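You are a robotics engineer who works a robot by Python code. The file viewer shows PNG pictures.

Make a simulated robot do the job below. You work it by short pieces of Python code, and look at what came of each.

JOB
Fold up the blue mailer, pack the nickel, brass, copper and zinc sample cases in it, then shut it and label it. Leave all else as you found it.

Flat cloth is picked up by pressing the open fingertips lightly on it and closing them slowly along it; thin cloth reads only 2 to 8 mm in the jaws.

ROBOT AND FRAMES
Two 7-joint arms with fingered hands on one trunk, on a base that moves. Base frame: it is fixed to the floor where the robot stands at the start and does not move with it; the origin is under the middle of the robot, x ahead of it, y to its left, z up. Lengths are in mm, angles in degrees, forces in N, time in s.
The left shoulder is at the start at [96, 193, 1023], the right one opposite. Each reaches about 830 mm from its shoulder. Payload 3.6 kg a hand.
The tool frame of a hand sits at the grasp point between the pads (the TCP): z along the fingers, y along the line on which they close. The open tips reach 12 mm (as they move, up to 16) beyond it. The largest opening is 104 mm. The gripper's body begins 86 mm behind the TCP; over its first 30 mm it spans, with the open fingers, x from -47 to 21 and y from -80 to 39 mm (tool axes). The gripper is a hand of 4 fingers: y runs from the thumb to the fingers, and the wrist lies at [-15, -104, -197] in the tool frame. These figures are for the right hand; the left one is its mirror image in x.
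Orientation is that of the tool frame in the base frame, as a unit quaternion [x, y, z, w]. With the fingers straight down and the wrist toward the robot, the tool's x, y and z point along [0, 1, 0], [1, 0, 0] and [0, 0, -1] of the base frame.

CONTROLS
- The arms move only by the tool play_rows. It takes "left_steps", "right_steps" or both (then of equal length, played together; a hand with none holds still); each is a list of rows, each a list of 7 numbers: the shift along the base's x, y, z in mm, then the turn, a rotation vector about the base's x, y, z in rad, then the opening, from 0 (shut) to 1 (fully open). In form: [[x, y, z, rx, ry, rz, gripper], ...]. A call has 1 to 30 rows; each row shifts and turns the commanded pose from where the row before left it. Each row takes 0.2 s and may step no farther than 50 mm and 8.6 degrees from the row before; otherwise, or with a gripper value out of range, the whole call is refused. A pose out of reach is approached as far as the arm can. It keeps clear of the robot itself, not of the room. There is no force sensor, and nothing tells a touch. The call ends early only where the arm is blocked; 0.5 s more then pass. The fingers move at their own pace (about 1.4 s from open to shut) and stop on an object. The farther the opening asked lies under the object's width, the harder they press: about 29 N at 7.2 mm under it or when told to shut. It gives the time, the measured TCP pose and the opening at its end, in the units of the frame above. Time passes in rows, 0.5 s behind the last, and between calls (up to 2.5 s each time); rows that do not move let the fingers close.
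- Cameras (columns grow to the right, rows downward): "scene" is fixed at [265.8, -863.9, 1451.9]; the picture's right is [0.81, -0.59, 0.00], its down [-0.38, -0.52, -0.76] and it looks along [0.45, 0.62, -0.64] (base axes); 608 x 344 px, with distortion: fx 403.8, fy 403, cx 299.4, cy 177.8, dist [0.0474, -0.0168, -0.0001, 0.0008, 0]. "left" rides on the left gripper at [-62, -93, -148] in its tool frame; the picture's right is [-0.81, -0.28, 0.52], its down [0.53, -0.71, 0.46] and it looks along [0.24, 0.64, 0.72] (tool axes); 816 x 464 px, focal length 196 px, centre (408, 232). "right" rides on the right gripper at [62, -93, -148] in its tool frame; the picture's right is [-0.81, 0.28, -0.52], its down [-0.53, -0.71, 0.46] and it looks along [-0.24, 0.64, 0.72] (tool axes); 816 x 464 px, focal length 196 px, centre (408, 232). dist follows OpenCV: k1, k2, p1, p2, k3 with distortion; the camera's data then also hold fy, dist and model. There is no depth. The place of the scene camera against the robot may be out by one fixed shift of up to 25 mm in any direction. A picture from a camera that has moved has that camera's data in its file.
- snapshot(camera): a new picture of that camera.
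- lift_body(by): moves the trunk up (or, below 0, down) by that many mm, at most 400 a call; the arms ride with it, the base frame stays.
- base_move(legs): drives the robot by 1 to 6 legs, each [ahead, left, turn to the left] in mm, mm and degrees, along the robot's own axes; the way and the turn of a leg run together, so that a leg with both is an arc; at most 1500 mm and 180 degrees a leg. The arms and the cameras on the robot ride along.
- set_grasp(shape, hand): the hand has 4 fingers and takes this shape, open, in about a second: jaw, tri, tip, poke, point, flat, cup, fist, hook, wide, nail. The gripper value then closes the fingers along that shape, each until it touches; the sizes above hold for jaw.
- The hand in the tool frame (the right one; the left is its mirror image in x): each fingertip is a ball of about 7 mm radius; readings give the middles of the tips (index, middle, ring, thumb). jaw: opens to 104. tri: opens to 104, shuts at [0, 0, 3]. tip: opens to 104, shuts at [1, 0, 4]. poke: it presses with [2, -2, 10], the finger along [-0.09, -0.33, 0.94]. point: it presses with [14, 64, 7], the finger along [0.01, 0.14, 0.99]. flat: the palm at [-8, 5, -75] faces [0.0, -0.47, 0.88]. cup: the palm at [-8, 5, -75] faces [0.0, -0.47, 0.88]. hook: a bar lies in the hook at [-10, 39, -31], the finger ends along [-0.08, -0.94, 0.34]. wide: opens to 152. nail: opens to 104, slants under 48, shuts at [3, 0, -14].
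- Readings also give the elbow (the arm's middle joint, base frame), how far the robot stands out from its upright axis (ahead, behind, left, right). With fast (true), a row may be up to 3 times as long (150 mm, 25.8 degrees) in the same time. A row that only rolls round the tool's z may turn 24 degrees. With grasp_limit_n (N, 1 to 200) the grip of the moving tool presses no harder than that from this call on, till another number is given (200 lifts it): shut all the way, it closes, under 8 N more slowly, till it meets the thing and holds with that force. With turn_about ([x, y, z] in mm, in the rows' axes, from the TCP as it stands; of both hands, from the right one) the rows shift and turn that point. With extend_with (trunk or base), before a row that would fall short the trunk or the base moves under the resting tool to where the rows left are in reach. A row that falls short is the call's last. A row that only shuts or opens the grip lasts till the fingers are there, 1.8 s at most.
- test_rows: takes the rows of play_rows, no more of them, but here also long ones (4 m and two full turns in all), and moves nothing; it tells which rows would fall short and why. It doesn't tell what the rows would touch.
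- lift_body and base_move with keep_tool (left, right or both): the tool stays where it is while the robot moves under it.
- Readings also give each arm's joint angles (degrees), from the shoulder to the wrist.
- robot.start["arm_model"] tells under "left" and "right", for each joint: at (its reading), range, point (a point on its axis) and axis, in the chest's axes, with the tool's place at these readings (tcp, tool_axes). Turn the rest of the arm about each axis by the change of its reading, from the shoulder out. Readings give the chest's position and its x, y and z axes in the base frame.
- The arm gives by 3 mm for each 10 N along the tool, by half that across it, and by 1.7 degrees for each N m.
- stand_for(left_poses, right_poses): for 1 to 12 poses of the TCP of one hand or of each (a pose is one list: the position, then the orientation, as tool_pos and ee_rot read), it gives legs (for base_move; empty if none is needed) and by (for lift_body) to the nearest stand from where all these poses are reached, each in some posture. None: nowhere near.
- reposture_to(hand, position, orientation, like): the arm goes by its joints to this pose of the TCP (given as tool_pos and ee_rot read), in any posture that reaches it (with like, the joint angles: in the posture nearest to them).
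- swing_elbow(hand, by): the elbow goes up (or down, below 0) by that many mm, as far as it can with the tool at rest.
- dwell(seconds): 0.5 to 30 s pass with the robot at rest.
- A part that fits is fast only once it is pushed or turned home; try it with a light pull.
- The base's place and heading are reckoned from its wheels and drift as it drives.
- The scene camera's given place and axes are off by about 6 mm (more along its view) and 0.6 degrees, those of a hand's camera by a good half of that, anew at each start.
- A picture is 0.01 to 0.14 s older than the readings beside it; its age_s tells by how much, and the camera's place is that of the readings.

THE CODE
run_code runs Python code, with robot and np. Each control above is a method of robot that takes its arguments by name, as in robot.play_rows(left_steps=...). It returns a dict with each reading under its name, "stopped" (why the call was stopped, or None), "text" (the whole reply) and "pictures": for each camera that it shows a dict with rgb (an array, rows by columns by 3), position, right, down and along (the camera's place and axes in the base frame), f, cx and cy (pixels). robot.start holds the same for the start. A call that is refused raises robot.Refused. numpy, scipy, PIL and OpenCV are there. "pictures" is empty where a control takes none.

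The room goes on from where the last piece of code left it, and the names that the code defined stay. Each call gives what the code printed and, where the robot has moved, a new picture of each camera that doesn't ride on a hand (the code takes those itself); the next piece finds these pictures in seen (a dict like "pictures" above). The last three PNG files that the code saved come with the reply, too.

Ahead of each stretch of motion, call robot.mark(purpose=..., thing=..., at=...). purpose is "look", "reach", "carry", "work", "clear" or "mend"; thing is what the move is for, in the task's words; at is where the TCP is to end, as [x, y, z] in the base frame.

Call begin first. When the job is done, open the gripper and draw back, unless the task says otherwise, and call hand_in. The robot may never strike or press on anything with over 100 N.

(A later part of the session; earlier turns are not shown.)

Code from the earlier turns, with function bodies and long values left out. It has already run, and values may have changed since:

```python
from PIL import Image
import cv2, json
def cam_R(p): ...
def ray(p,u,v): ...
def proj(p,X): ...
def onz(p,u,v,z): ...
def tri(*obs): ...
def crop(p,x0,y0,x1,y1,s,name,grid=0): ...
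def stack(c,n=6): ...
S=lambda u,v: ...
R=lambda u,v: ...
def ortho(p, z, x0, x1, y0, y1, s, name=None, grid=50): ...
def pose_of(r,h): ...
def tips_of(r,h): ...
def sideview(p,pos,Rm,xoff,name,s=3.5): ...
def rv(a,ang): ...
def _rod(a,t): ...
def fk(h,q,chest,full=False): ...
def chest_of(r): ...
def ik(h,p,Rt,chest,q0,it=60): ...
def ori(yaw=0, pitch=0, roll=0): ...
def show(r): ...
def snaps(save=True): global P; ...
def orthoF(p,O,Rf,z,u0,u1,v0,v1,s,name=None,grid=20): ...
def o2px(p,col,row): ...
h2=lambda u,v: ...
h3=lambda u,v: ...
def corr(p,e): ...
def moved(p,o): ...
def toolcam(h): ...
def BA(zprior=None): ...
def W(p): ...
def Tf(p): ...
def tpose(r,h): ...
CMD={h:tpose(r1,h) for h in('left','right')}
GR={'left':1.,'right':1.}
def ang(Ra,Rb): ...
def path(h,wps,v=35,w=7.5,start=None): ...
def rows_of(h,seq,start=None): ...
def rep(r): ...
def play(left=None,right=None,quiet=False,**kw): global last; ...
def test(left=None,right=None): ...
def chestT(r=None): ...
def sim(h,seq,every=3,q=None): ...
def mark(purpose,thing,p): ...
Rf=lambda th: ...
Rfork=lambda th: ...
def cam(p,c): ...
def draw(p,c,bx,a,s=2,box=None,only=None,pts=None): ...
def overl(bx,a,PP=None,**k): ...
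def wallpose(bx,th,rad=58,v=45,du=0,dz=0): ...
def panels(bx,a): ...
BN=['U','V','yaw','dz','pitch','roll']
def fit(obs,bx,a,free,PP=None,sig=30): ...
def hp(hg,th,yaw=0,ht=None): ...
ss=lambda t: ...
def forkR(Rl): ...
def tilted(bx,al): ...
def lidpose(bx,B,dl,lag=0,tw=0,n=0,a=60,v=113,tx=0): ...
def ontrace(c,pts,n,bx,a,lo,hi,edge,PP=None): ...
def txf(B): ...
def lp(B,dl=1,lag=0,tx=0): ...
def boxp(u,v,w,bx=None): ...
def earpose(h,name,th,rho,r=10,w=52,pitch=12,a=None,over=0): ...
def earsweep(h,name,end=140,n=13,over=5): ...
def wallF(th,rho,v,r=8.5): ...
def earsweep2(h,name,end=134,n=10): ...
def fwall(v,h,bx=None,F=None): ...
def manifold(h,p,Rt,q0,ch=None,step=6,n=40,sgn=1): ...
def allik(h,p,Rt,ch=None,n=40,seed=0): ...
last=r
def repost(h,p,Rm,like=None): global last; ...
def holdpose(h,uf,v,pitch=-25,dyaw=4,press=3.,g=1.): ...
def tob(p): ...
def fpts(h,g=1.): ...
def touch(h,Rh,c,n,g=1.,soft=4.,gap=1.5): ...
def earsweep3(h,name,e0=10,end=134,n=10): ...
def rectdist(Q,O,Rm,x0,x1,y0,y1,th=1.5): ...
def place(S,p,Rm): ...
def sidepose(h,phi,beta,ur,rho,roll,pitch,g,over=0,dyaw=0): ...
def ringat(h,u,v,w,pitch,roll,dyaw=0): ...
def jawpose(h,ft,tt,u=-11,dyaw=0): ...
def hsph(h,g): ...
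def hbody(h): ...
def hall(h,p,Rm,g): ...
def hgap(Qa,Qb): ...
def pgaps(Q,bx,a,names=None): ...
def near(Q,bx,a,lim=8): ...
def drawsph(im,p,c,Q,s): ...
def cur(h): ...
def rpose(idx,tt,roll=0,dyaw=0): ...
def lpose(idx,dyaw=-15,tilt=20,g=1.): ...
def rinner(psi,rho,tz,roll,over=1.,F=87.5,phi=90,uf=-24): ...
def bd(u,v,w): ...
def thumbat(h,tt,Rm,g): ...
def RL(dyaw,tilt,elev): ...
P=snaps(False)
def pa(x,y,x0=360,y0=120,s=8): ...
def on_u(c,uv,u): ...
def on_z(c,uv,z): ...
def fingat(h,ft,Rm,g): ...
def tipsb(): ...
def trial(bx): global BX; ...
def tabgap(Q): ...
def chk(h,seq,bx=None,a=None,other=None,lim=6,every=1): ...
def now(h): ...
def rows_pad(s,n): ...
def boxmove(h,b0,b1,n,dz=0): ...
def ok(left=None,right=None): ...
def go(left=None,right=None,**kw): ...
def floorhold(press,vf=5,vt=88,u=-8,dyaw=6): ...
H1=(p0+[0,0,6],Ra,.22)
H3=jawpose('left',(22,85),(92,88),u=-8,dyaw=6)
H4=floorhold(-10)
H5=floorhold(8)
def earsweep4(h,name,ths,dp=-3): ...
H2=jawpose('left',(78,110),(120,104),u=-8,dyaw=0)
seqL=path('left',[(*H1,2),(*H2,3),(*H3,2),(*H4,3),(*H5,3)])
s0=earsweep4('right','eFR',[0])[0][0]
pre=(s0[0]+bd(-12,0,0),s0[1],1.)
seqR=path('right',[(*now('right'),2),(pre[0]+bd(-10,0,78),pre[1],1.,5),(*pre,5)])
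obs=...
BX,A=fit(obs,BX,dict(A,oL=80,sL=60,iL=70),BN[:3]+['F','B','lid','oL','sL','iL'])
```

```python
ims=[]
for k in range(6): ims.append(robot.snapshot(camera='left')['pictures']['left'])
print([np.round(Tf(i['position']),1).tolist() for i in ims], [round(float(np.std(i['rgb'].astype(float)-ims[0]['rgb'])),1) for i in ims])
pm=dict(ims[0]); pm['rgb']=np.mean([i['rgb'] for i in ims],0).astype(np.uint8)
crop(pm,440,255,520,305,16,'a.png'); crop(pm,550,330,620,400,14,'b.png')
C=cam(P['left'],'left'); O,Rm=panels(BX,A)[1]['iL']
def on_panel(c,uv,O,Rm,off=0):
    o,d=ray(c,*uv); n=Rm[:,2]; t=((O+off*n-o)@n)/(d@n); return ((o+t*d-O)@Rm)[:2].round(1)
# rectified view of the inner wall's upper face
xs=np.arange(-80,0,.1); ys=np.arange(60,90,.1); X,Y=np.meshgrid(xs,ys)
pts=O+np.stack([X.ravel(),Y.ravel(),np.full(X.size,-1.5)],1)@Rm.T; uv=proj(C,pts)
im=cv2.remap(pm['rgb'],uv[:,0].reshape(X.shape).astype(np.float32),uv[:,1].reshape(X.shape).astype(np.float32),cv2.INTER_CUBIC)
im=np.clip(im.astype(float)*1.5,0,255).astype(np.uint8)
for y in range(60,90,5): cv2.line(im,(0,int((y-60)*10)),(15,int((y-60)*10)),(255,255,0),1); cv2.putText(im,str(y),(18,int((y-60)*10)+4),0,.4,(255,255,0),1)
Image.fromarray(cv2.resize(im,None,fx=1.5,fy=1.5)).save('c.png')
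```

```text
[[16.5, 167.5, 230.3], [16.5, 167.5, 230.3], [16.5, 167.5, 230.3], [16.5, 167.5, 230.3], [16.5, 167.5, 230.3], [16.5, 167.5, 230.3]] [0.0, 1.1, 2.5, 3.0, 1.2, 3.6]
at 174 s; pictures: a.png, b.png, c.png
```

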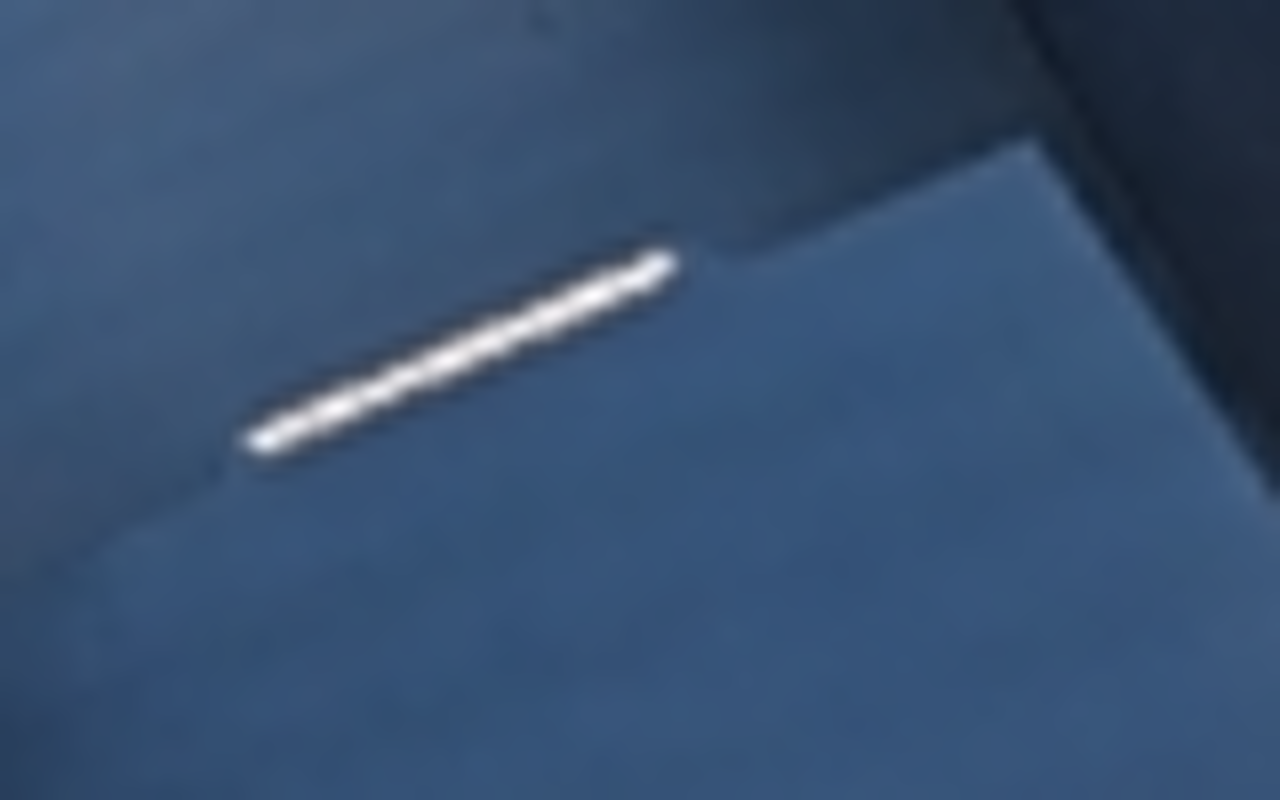

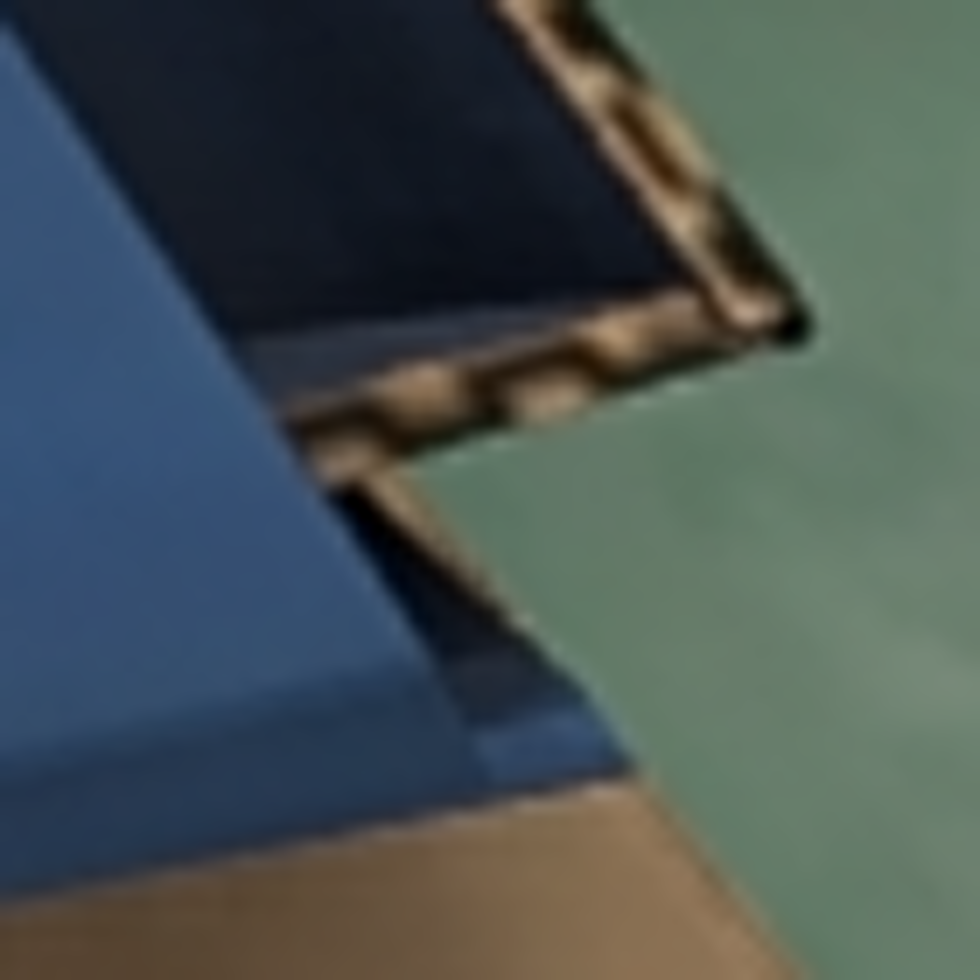

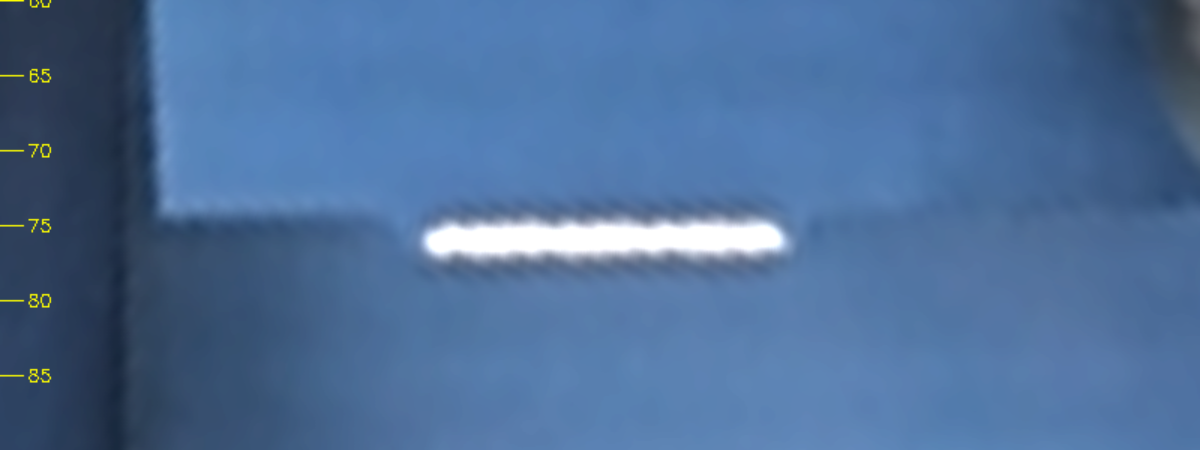

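```python
p,Rm=CMD['left']; print((p+Rm@[-62,-93,-148]).round(1),Tf(P['left']['position']).round(1),GR)
print('cmd thumb',tob(p+Rm@[0,-8-52*GR['left'],2.5]).round(1))
Arest=dict(A,oL=58,sL=44,iL=62,eFL=76,eBL=76)
p0,Ra,g0=now('left')
M1=(p0+bd(-8,22,40),Ra,.8)
M2=jawpose('left',(68,138),(180,112),u=-30,dyaw=5)
M3=jawpose('left',(92,128),(182,58),u=-42,dyaw=5)
seqL=path('left',[(*M1,3),(*M2,3),(*M3,3)])
def rhold(press,vf=0,vt=-62,u=-35,dyaw=-5): return jawpose('right',(-vf,10.3-press),(-vt,11.0-press),u=u,dyaw=dyaw)
pr,Rr_,gr=now('right')
N1=(pr+bd(15,20,45),Rr_,.9); N2=jawpose('right',(30,105),(100,108),u=-42,dyaw=-5); N3=rhold(-45); N4=rhold(-6); N5=rhold(8)
seqR=path('right',[(*N1,2),(*N2,5),(*N3,2),(*N4,2),(*N5,2)])
print([round(m[2],2) for m in (M2,M3,N2,N5)])
chk('left',seqL[2:],a=Arest,lim=10); chk('right',seqR,a=Arest,other=seqL,lim=10)
sim('left',seqL,3); sim('right',seqR,3); print(ok(seqL,seqR))
```

```text
[ 18.9 166.5 231.9] [ 16.5 167.5 230.3] {'left': np.float64(0.6522024324129645), 'right': np.float64(1.0)}
cmd thumb [ 2.7 71.1 80.6]
[0.96, 0.95, 0.53, 0.45]
    right 10 {'base': 4.1, 'table': 8.0}
    right 11 {'base': -5.3, 'table': -1.4}
    right 12 {'base': -8.6, 'table': -6.0}
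   left 0 [ 77.  78. 100.] [105, 18, -100, 70, -65, 50, 128] e 0 0 mg 41 el [-90. 385. 373.] wr [ 95. 175. 300.]
   left 3 [ 68. 121. 125.] [101, 29, -90, 79, -67, 54, 125] e 0 0 mg 47 el [-110.  441.  361.] wr [ 89. 236. 316.]
   left 6 [ 52. 182. 123.] [87, 42, -77, 80, -50, 57, 102] e 0 0 mg 58 el [-162.  505.  317.] wr [ 78. 351. 267.]
   left 8 [ 46. 190.  95.] [75, 40, -68, 68, -35, 64, 81] e 0 0 mg 51 el [-182.  496.  269.] wr [ 75. 393. 185.]
   right 0 [-102. -166.  111.] [58, 93, -60, 124, 107, -36, -71] e 0 0 mg 20 el [-392. -376.  424.] wr [-155. -258.  307.]
   right 3 [ -50. -105.  123.] [63, 74, -52, 118, 94, -54, -49] e 0 0 mg 26 el [-325. -359.  351.] wr [ -85. -199.  323.]
   right 6 [ 15. -11. 109.] [74, 49, -58, 102, 86, -66, -36] e 0 0 mg 42 el [-223. -287.  294.] wr [   5. -110.  310.]
   right 9 [27. 21. 36.] [69, 42, -61, 92, 82, -59, -42] e 0 0 mg 52 el [-216. -255.  258.] wr [ 16. -84. 233.]
   right 12 [27. 21.  6.] [66, 39, -60, 88, 81, -57, -45] e 0 0 mg 56 el [-220. -246.  243.] wr [ 16. -84. 203.]
True
at 174 s; pictures: scene
```

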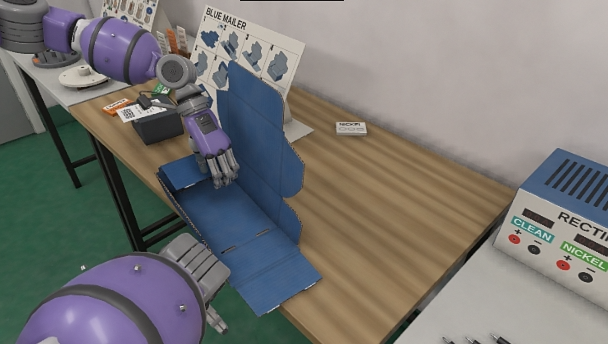

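```python
seqL=path('left',[(*M1,3),(*M2,4)])
mark('mend','blue mailer left side wall: roll it over again',M2[0])
r=go(left=seqL,right=seqR,grasp_limit_n=60)
snaps(False); overl(BX,Arest)
```

```text
left err [-2.8 -0.  -1.4] w 95.6 [[-33.6, 69.0, 137.8], [-17.3, 69.7, 136.7], [0.4, 72.1, 140.4], [-38.3, 180.4, 110.6]]
  right err [2.2 1.  9.8] w 48.3 [[-36.6, 0.3, 10.9], [-19.5, -0.3, 11.6], [-1.9, -2.0, 14.6], [-36.3, -62.5, 12.4]]
  t 177.2 None []
at 177 s; pictures: scene, s.png, l.png, r.png
```

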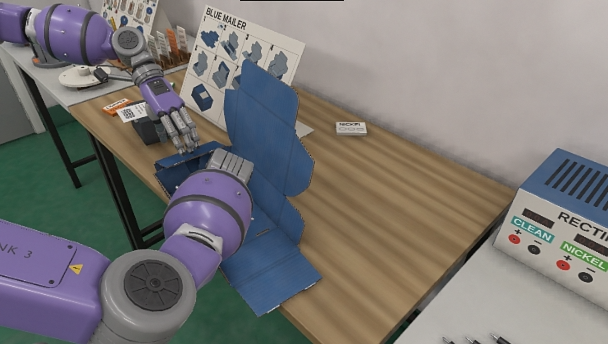

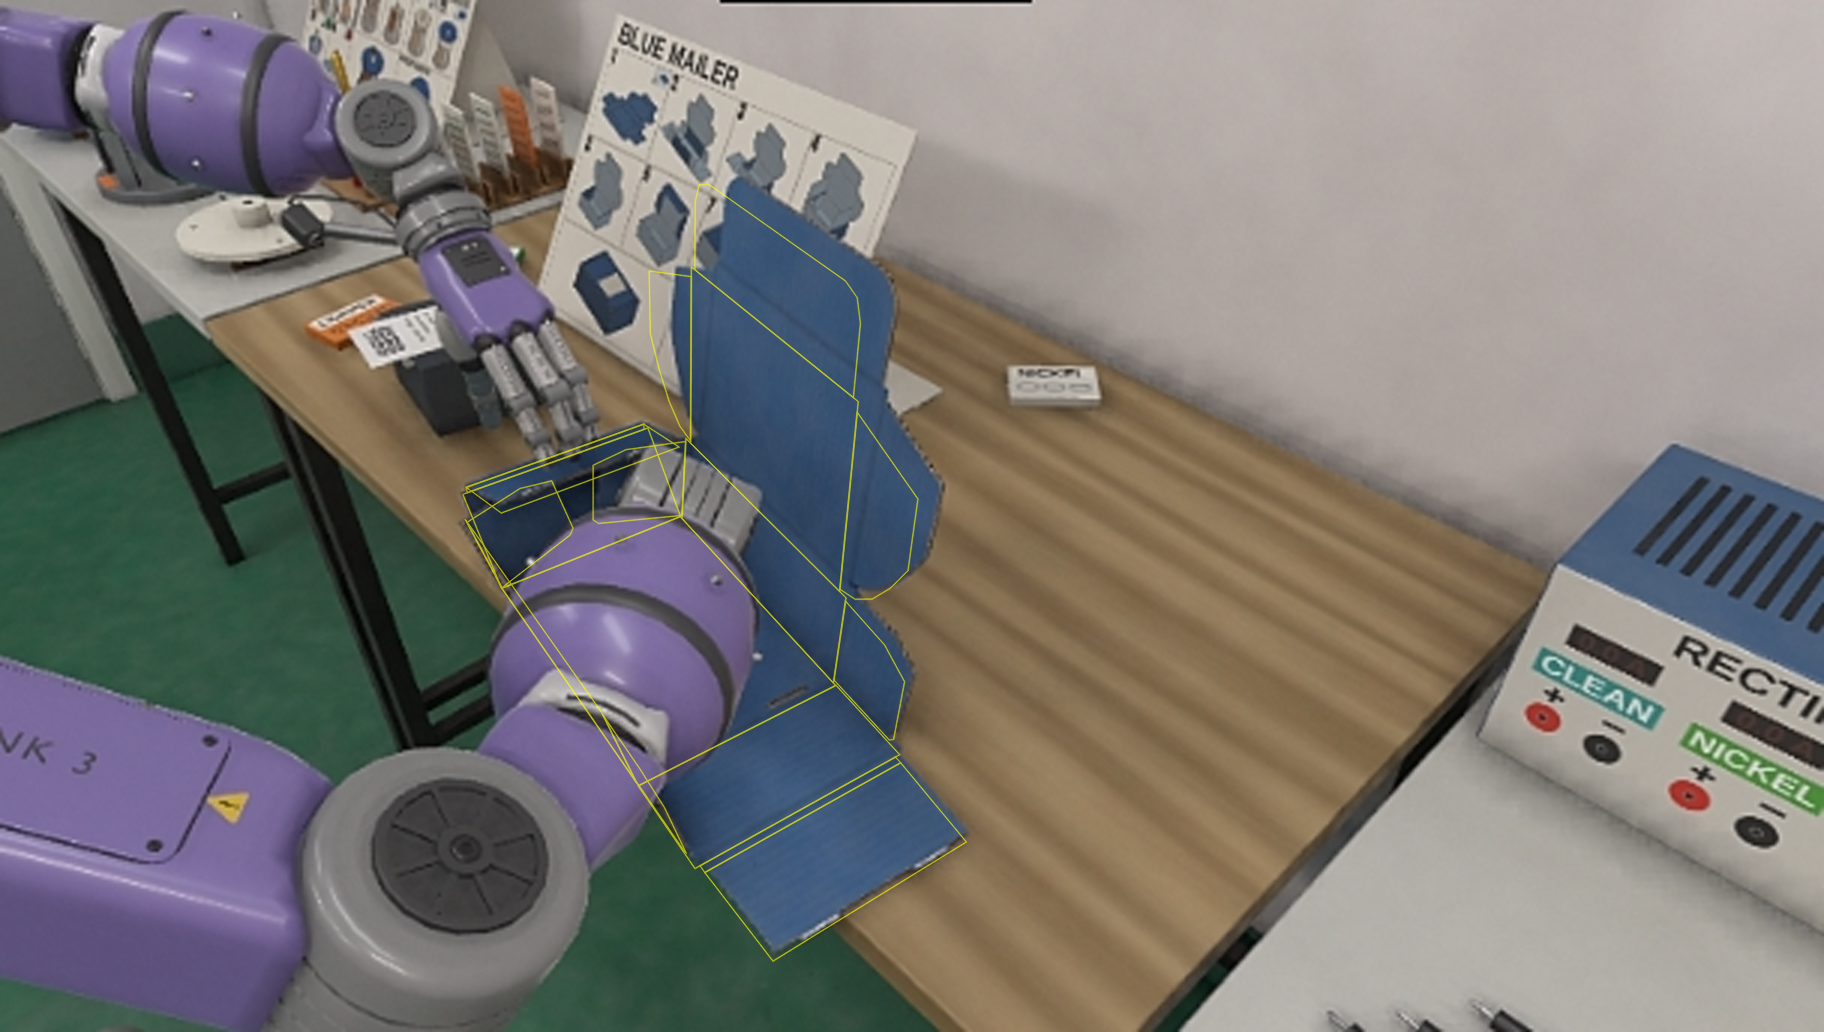

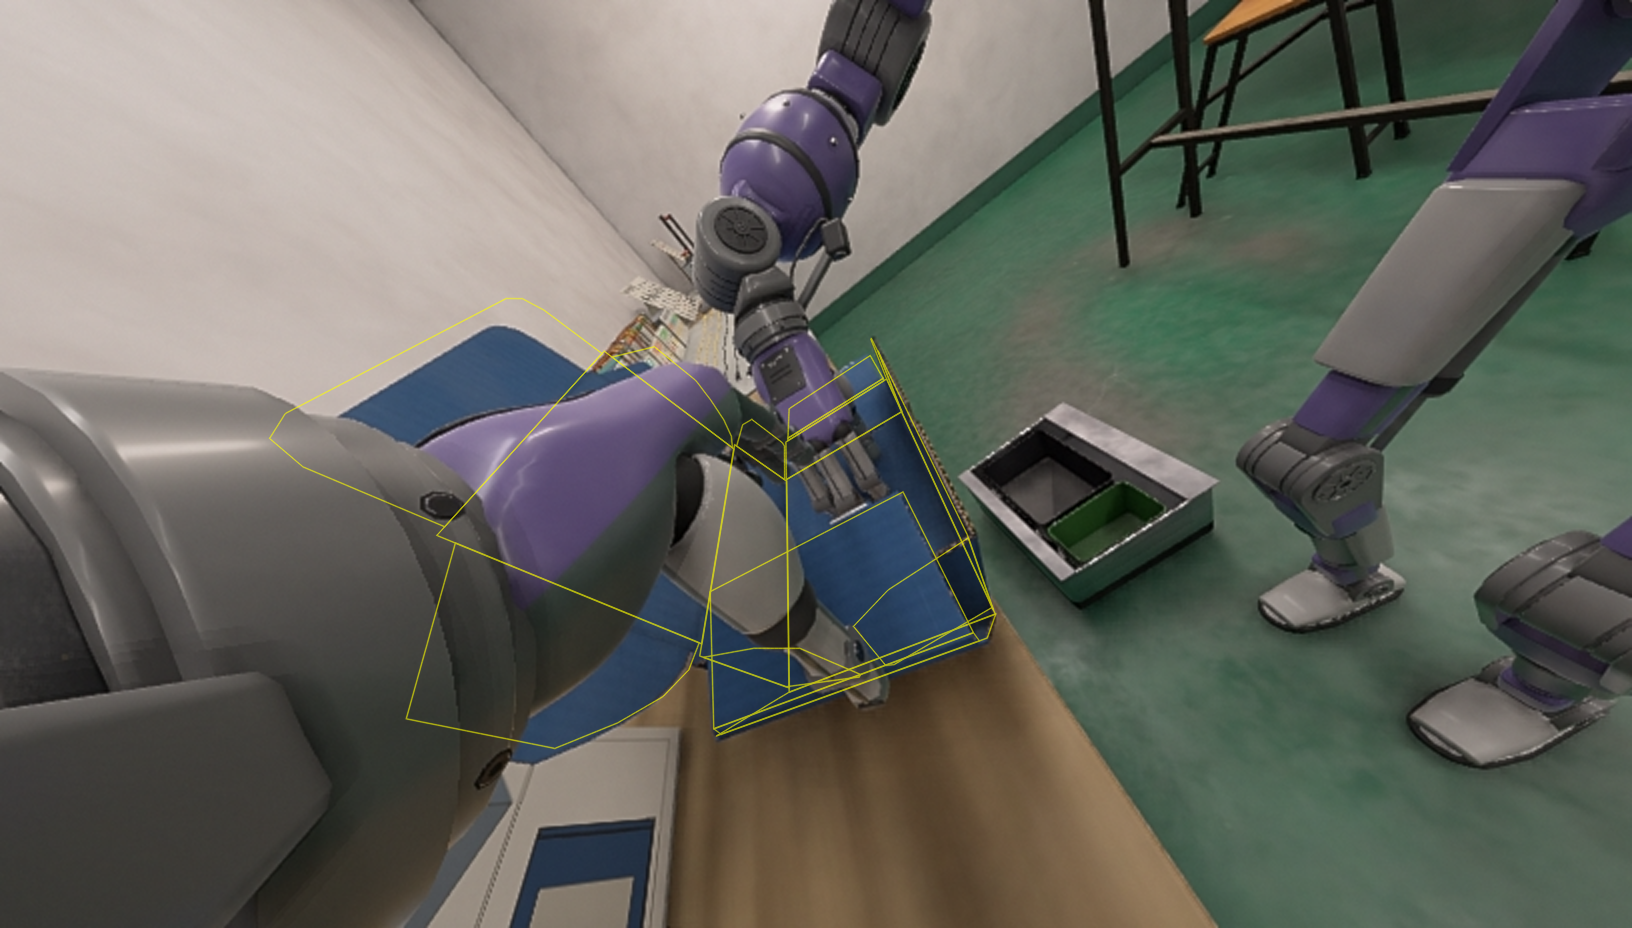

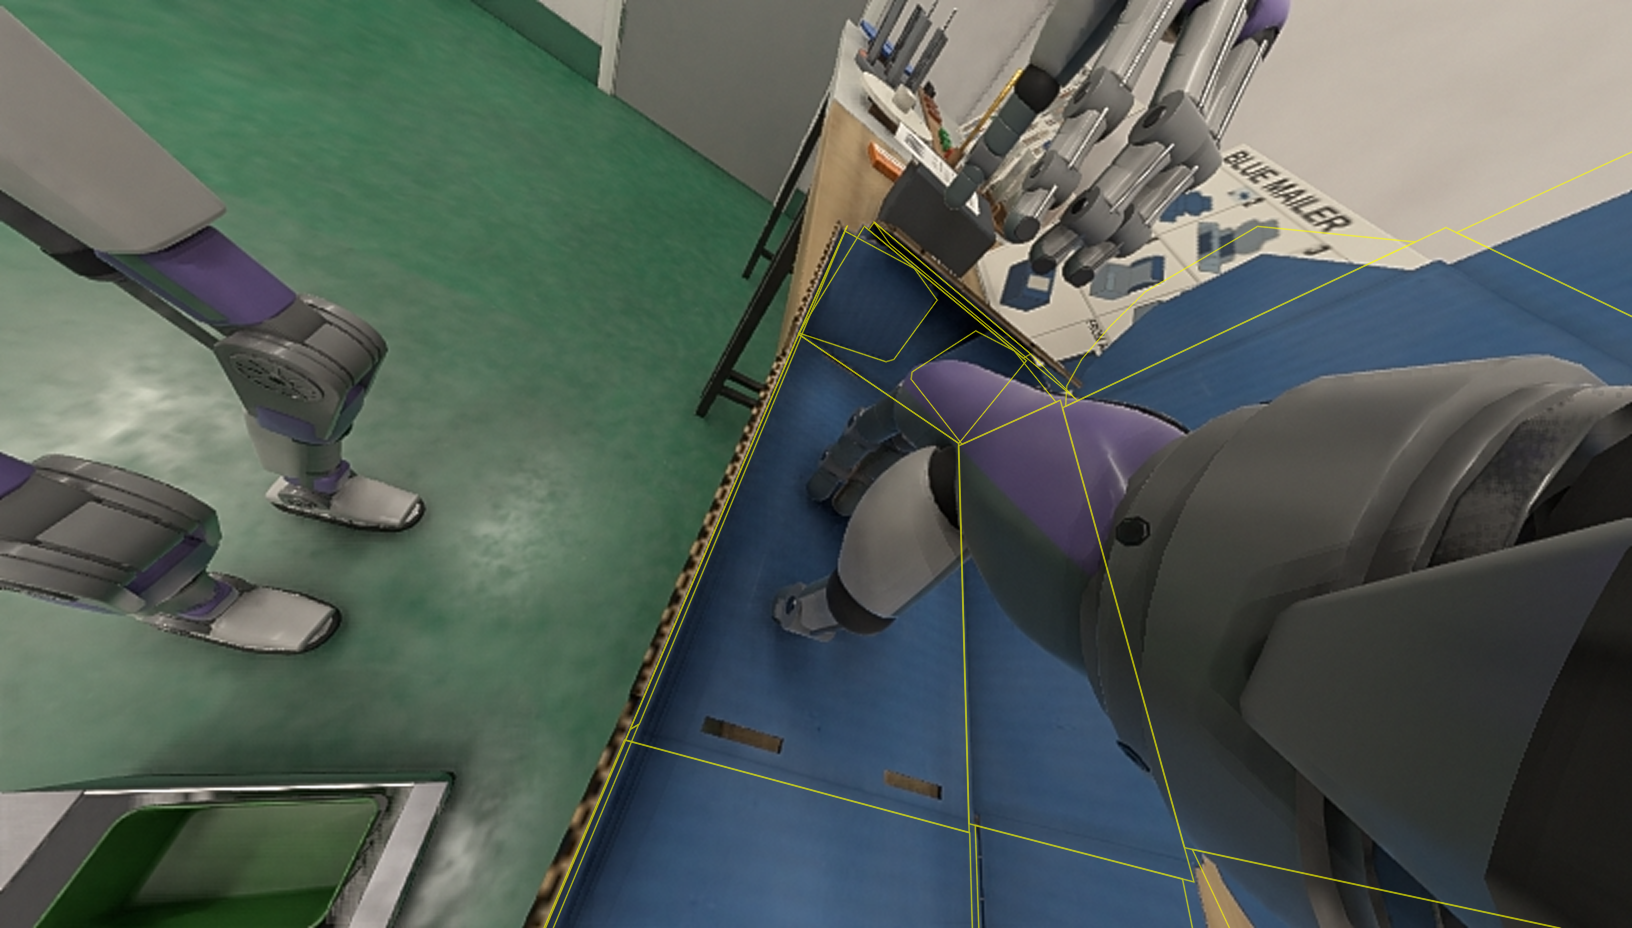

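```python
def avg(c,n=6):
    ims=[robot.snapshot(camera=c)['pictures'][c] for k in range(n)]; pm=dict(ims[0]); pm['rgb']=np.mean([i['rgb'] for i in ims],0).astype(np.uint8); return pm
def rect(pm,c,O,Rm,x0,x1,y0,y1,s,off,name,gain=1.5,step=10):
    C=cam(pm,c); xs=np.arange(x0,x1,1/s); ys=np.arange(y0,y1,1/s); X,Y=np.meshgrid(xs,ys)
    pts=O+np.stack([X.ravel(),Y.ravel(),np.full(X.size,off)],1)@Rm.T; uv=proj(C,pts)
    im=cv2.remap(pm['rgb'],uv[:,0].reshape(X.shape).astype(np.float32),uv[:,1].reshape(X.shape).astype(np.float32),cv2.INTER_CUBIC)
    im=np.clip(im.astype(float)*gain,0,255).astype(np.uint8)
    for y in range(int(np.ceil(y0/step))*step,int(y1),step): Y_=int((y-y0)*s); cv2.line(im,(0,Y_),(15,Y_),(255,255,0),1); cv2.putText(im,str(y),(18,Y_+4),0,.4,(255,255,0),1)
    for x in range(int(np.ceil(x0/step))*step,int(x1),step): X_=int((x-x0)*s); cv2.line(im,(X_,0),(X_,10),(255,255,0),1); cv2.putText(im,str(x),(X_-10,22),0,.4,(255,255,0),1)
    Image.fromarray(im).save(name); return im
pm=avg('right'); O,Rm=panels(BX,A)[1]['base']
rect(pm,'right',O,Rm,-90,90,-135,-85,8,1.5,'a.png',2.,5)
crop(pm,380,100,560,240,8,'b.png')
```

```text
at 177 s; pictures: a.png, b.png
```

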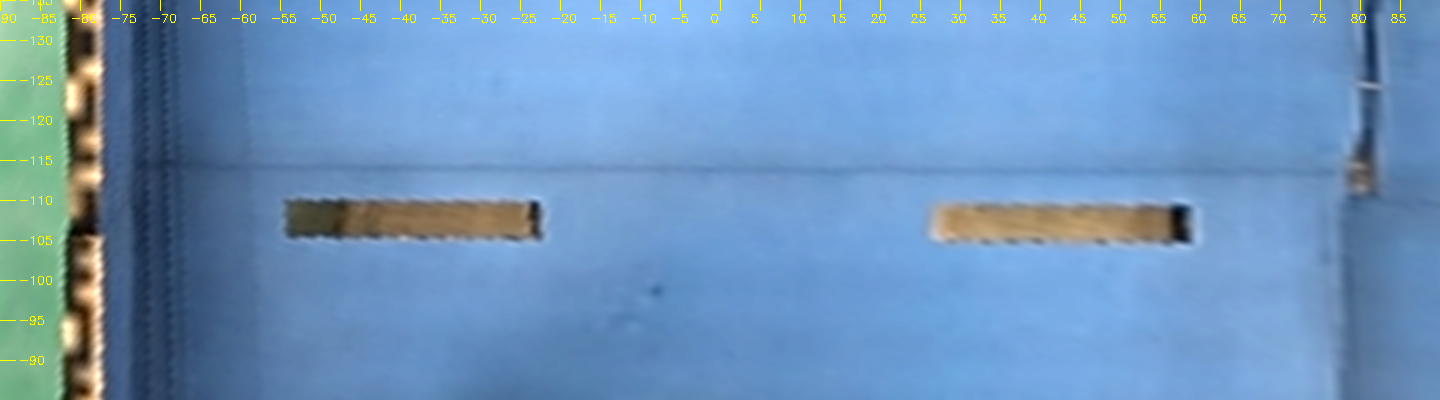

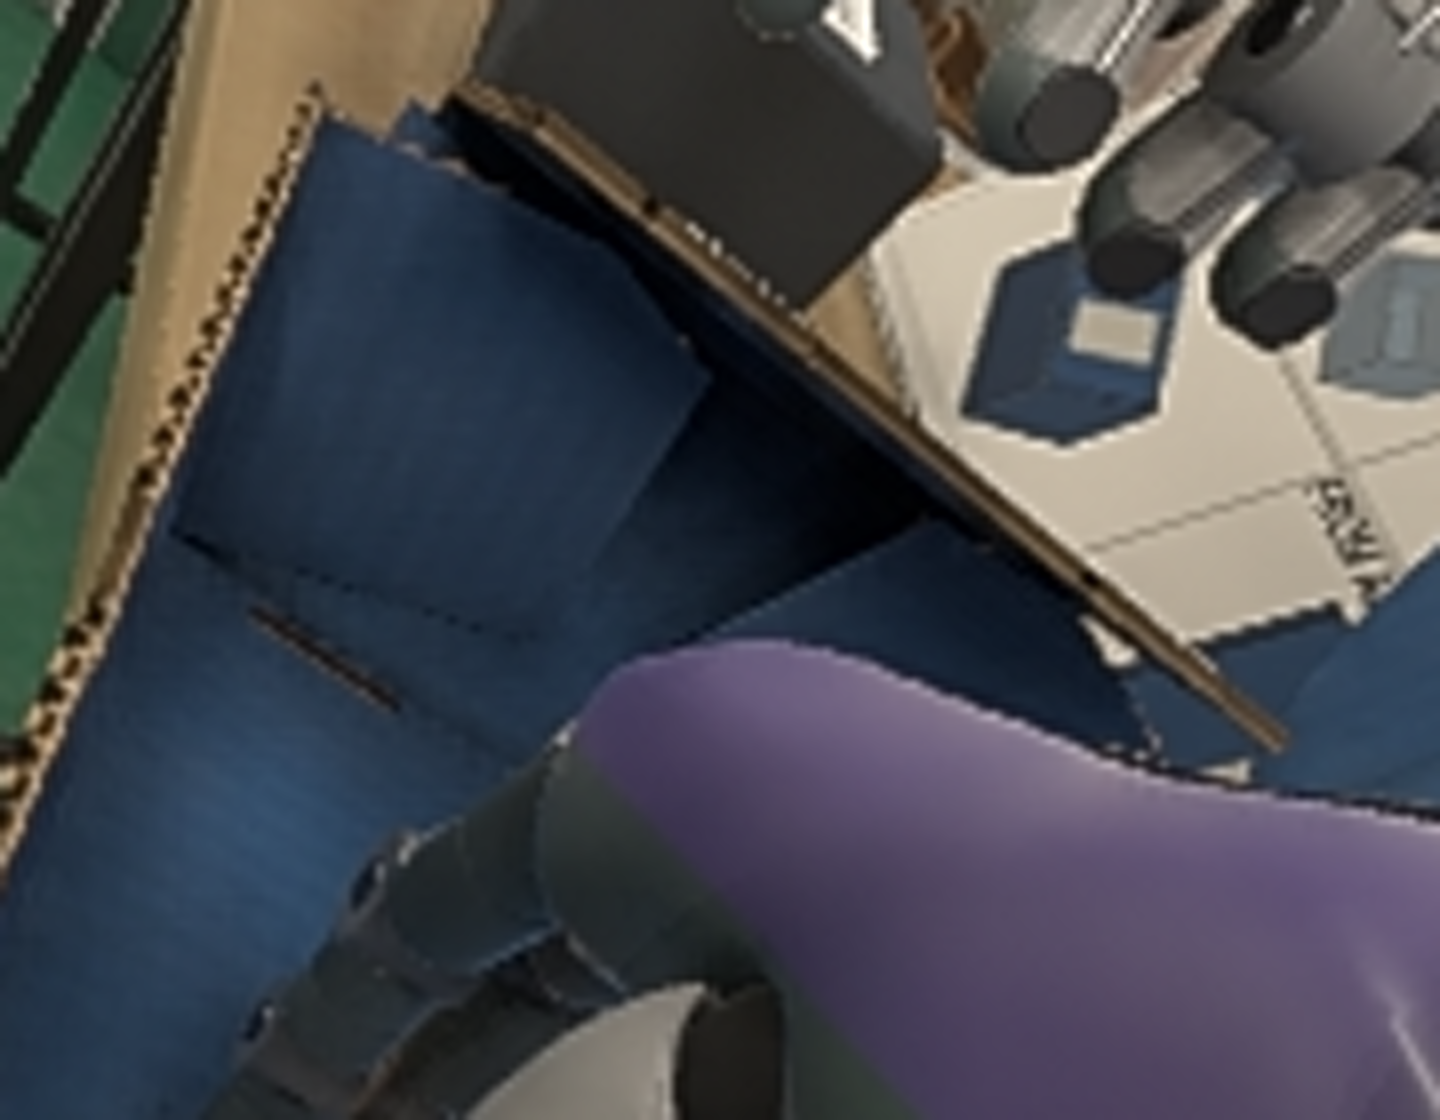

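```python
def b2(x,y,x0,y0,s): return ((x0+(x+.5)/s)*2-.5,(y0+(y+.5)/s)*2-.5)
obs=[('right','base',(-40.2,-111.3),(743,735)),('right','base',(40.2,-111.3),(912,784)),('right','base',(-40.2,111.3),b2(325,657,380,100,8)),('right','F',2,b2(322,108,380,100,8)),('right','iL',2,b2(1283,745,380,100,8)),('right','iL',1,b2(452,92,380,100,8)),
('right','lid',2,(1440,262)),('left','iL',1,(903,492)),('left','oL',2,(718,740)),('left','eFR',3,(873,339)),('scene','iR',2,(966,836)),('scene','iR',1,(773,955)),('scene','wR',5,(942,487)),('scene','base',(40.2,-111.3),(788,696))]
BX,A=fit(obs,BX,dict(Arest,B=73,F=78),BN[:3]+['F','B','lid','oL','iL'])
def lwall(phi,psi,rho,hz,over=0,fo=0,u=-42,dyaw=4,h='left'):
    """thumb on the outer wall (hz from its hinge), fingers on the inner wall at rho"""
    m='L' if h=='left' else 'R'; sv=1 if h=='left' else -1
    aa=dict(A); aa.update({'o'+m:phi,'s'+m:(psi-phi)*.45,'i'+m:(psi-phi)*.55}); fr=panels(BX,aa)[1]
    O,Rm=fr['o'+m]; no=-Rm[:,2]; Oi,Ri=fr['i'+m]; ni=-Ri[:,2]; tt=tf=8.5
    for it in range(8):
        T=tob(O+Rm@[u,sv*hz,0]+no*tt); Fp=tob(Oi+Ri@[u,sv*rho,0]+ni*tf)
        ps=jawpose(h,(sv*Fp[1],Fp[2]),(sv*T[1],T[2]),u=u,dyaw=dyaw*sv); S,nf=hsph(h,ps[2]); Q=place(S,ps[0],ps[1])
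        tt-=pgaps(Q[nf:],BX,aa,['o'+m])['o'+m]; tf-=pgaps(Q[:nf],BX,aa,['i'+m])['i'+m]
    T=tob(O+Rm@[u,sv*hz,0]+no*(tt-over)); Fp=tob(Oi+Ri@[u,sv*rho,0]+ni*(tf-fo))
    ps=jawpose(h,(sv*Fp[1],Fp[2]),(sv*T[1],T[2]),u=u,dyaw=dyaw*sv)
    print(phi,psi,'thumb',T.round(),'fing',Fp.round(),'g %.2f'%ps[2],'pitch',round(np.degrees(np.arcsin(ps[1][2,1]))),near(hall(h,*ps),BX,aa,3))
    return ps
W0=lwall(58,164,58,58,-12,-14); W1=lwall(70,174,52,56,2,-10); W2=lwall(82,184,48,54,5,-6); W3=lwall(90,190,44,52,10,-3)
seqL=path('left',[(*W0,3),(*W1,3),(*W2,2),(*W3,3)])
chk('left',seqL[:3],other=now('right')); chk('left',seqL[-1:],other=now('right'),lim=-5); print(ok(seqL))
```

```text
fit [66.7, 49.8, -8.3, 1.5, 0.0, 0.0] {'F': 78.4, 'B': 75.3, 'lid': 1.7, 'oL': 57.8, 'wL': 0, 'eBL': 76, 'eFL': 76, 'sL': 44, 'iL': 58.2} res [1.6, 1.6, 1.0, 3.6, 0.3, 12.0, 1.4, 0.6, 2.4, 0.9, 0.5, 0.5, 0.7, 1.1]
58 164 thumb [-42. 166.  41.] fing [-42. 108. 113.] g 0.74 pitch 52 {}
70 174 thumb [-42. 143.  53.] fing [-42.  92. 106.] g 0.56 pitch 46 {'oL': -2.0}
82 184 thumb [-42. 128.  56.] fing [-42.  76.  97.] g 0.49 pitch 38 {'eFL': -5.4, 'oL': -5.0}
90 190 thumb [-42. 116.  55.] fing [-42.  68.  90.] g 0.42 pitch 36 {'eFL': -7.7, 'oL': -7.6}
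    left 0 {'eFL': -7.7, 'iL': -7.3}
True
at 177 s; pictures: scene
```

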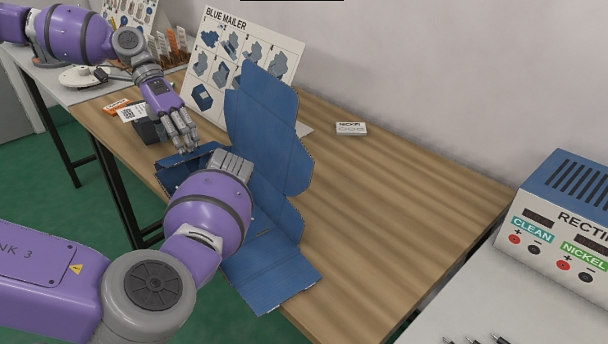

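```python
W0=jawpose('left',(74,124),(176,62),u=-42,dyaw=4); W1=jawpose('left',(64,116),(150,65),u=-42,dyaw=4); W2=jawpose('left',(62,100),(132,62),u=-42,dyaw=4); W3=jawpose('left',(64,86),(117,58),u=-42,dyaw=4)
for Wk,phi,psi in((W0,58,160),(W1,71,173),(W2,82,184),(W3,90,192)):
    aa=dict(A,oL=phi,sL=44,iL=psi-phi-44,eFL=90,eBL=90); Q=hall('left',*Wk); print(near(Q,BX,aa,14),round(Wk[2],2),'wrist',(Wk[0]+Wk[1]@[15,-104,-197]).round(),'cam',(Wk[0]+Wk[1]@[-62,-93,-148]).round())
seqL=path('left',[(*W0,3),(*W1,3),(*W2,2),(*W3,3)])
mark('mend','blue mailer left side wall: raise it against the ears',W3[0])
r=go(left=seqL)
snaps(False); A.update(oL=90,eFL=90,eBL=90); overl(BX,A); crop(P['right'],380,60,580,240,7,'s.png')
```

```text
{'oL': 9.3, 'sL': 9.3, 'iL': 11.1} 1.0 wrist [ 73. 372. 208.] cam [ -7. 343. 172.]
{'oL': 1.9, 'sL': 1.9, 'iL': 6.0} 0.82 wrist [ 70. 353. 207.] cam [ -9. 324. 171.]
{'eFL': 8.9, 'oL': -2.3, 'sL': 3.5, 'iL': 8.1} 0.62 wrist [ 68. 338. 205.] cam [-11. 311. 168.]
{'eFL': -6.1, 'oL': -8.6, 'sL': 5.5, 'iL': 1.8} 0.43 wrist [ 67. 331. 198.] cam [-12. 303. 160.]
  left err [-3.2  2.4  2.9] w 53.2 [[-48.6, 62.3, 91.5], [-32.0, 60.8, 92.5], [-14.8, 66.5, 94.0], [-47.9, 118.4, 59.8]]
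  right err [2.6 1.2 9.9] w 47.2 [[-35.3, -1.6, 11.6], [-19.3, -4.6, 12.4], [-1.5, -5.4, 14.8], [-36.2, -64.9, 12.6]]
  t 179.9 None []
at 180 s; pictures: scene, l.png, r.png, s.png
```

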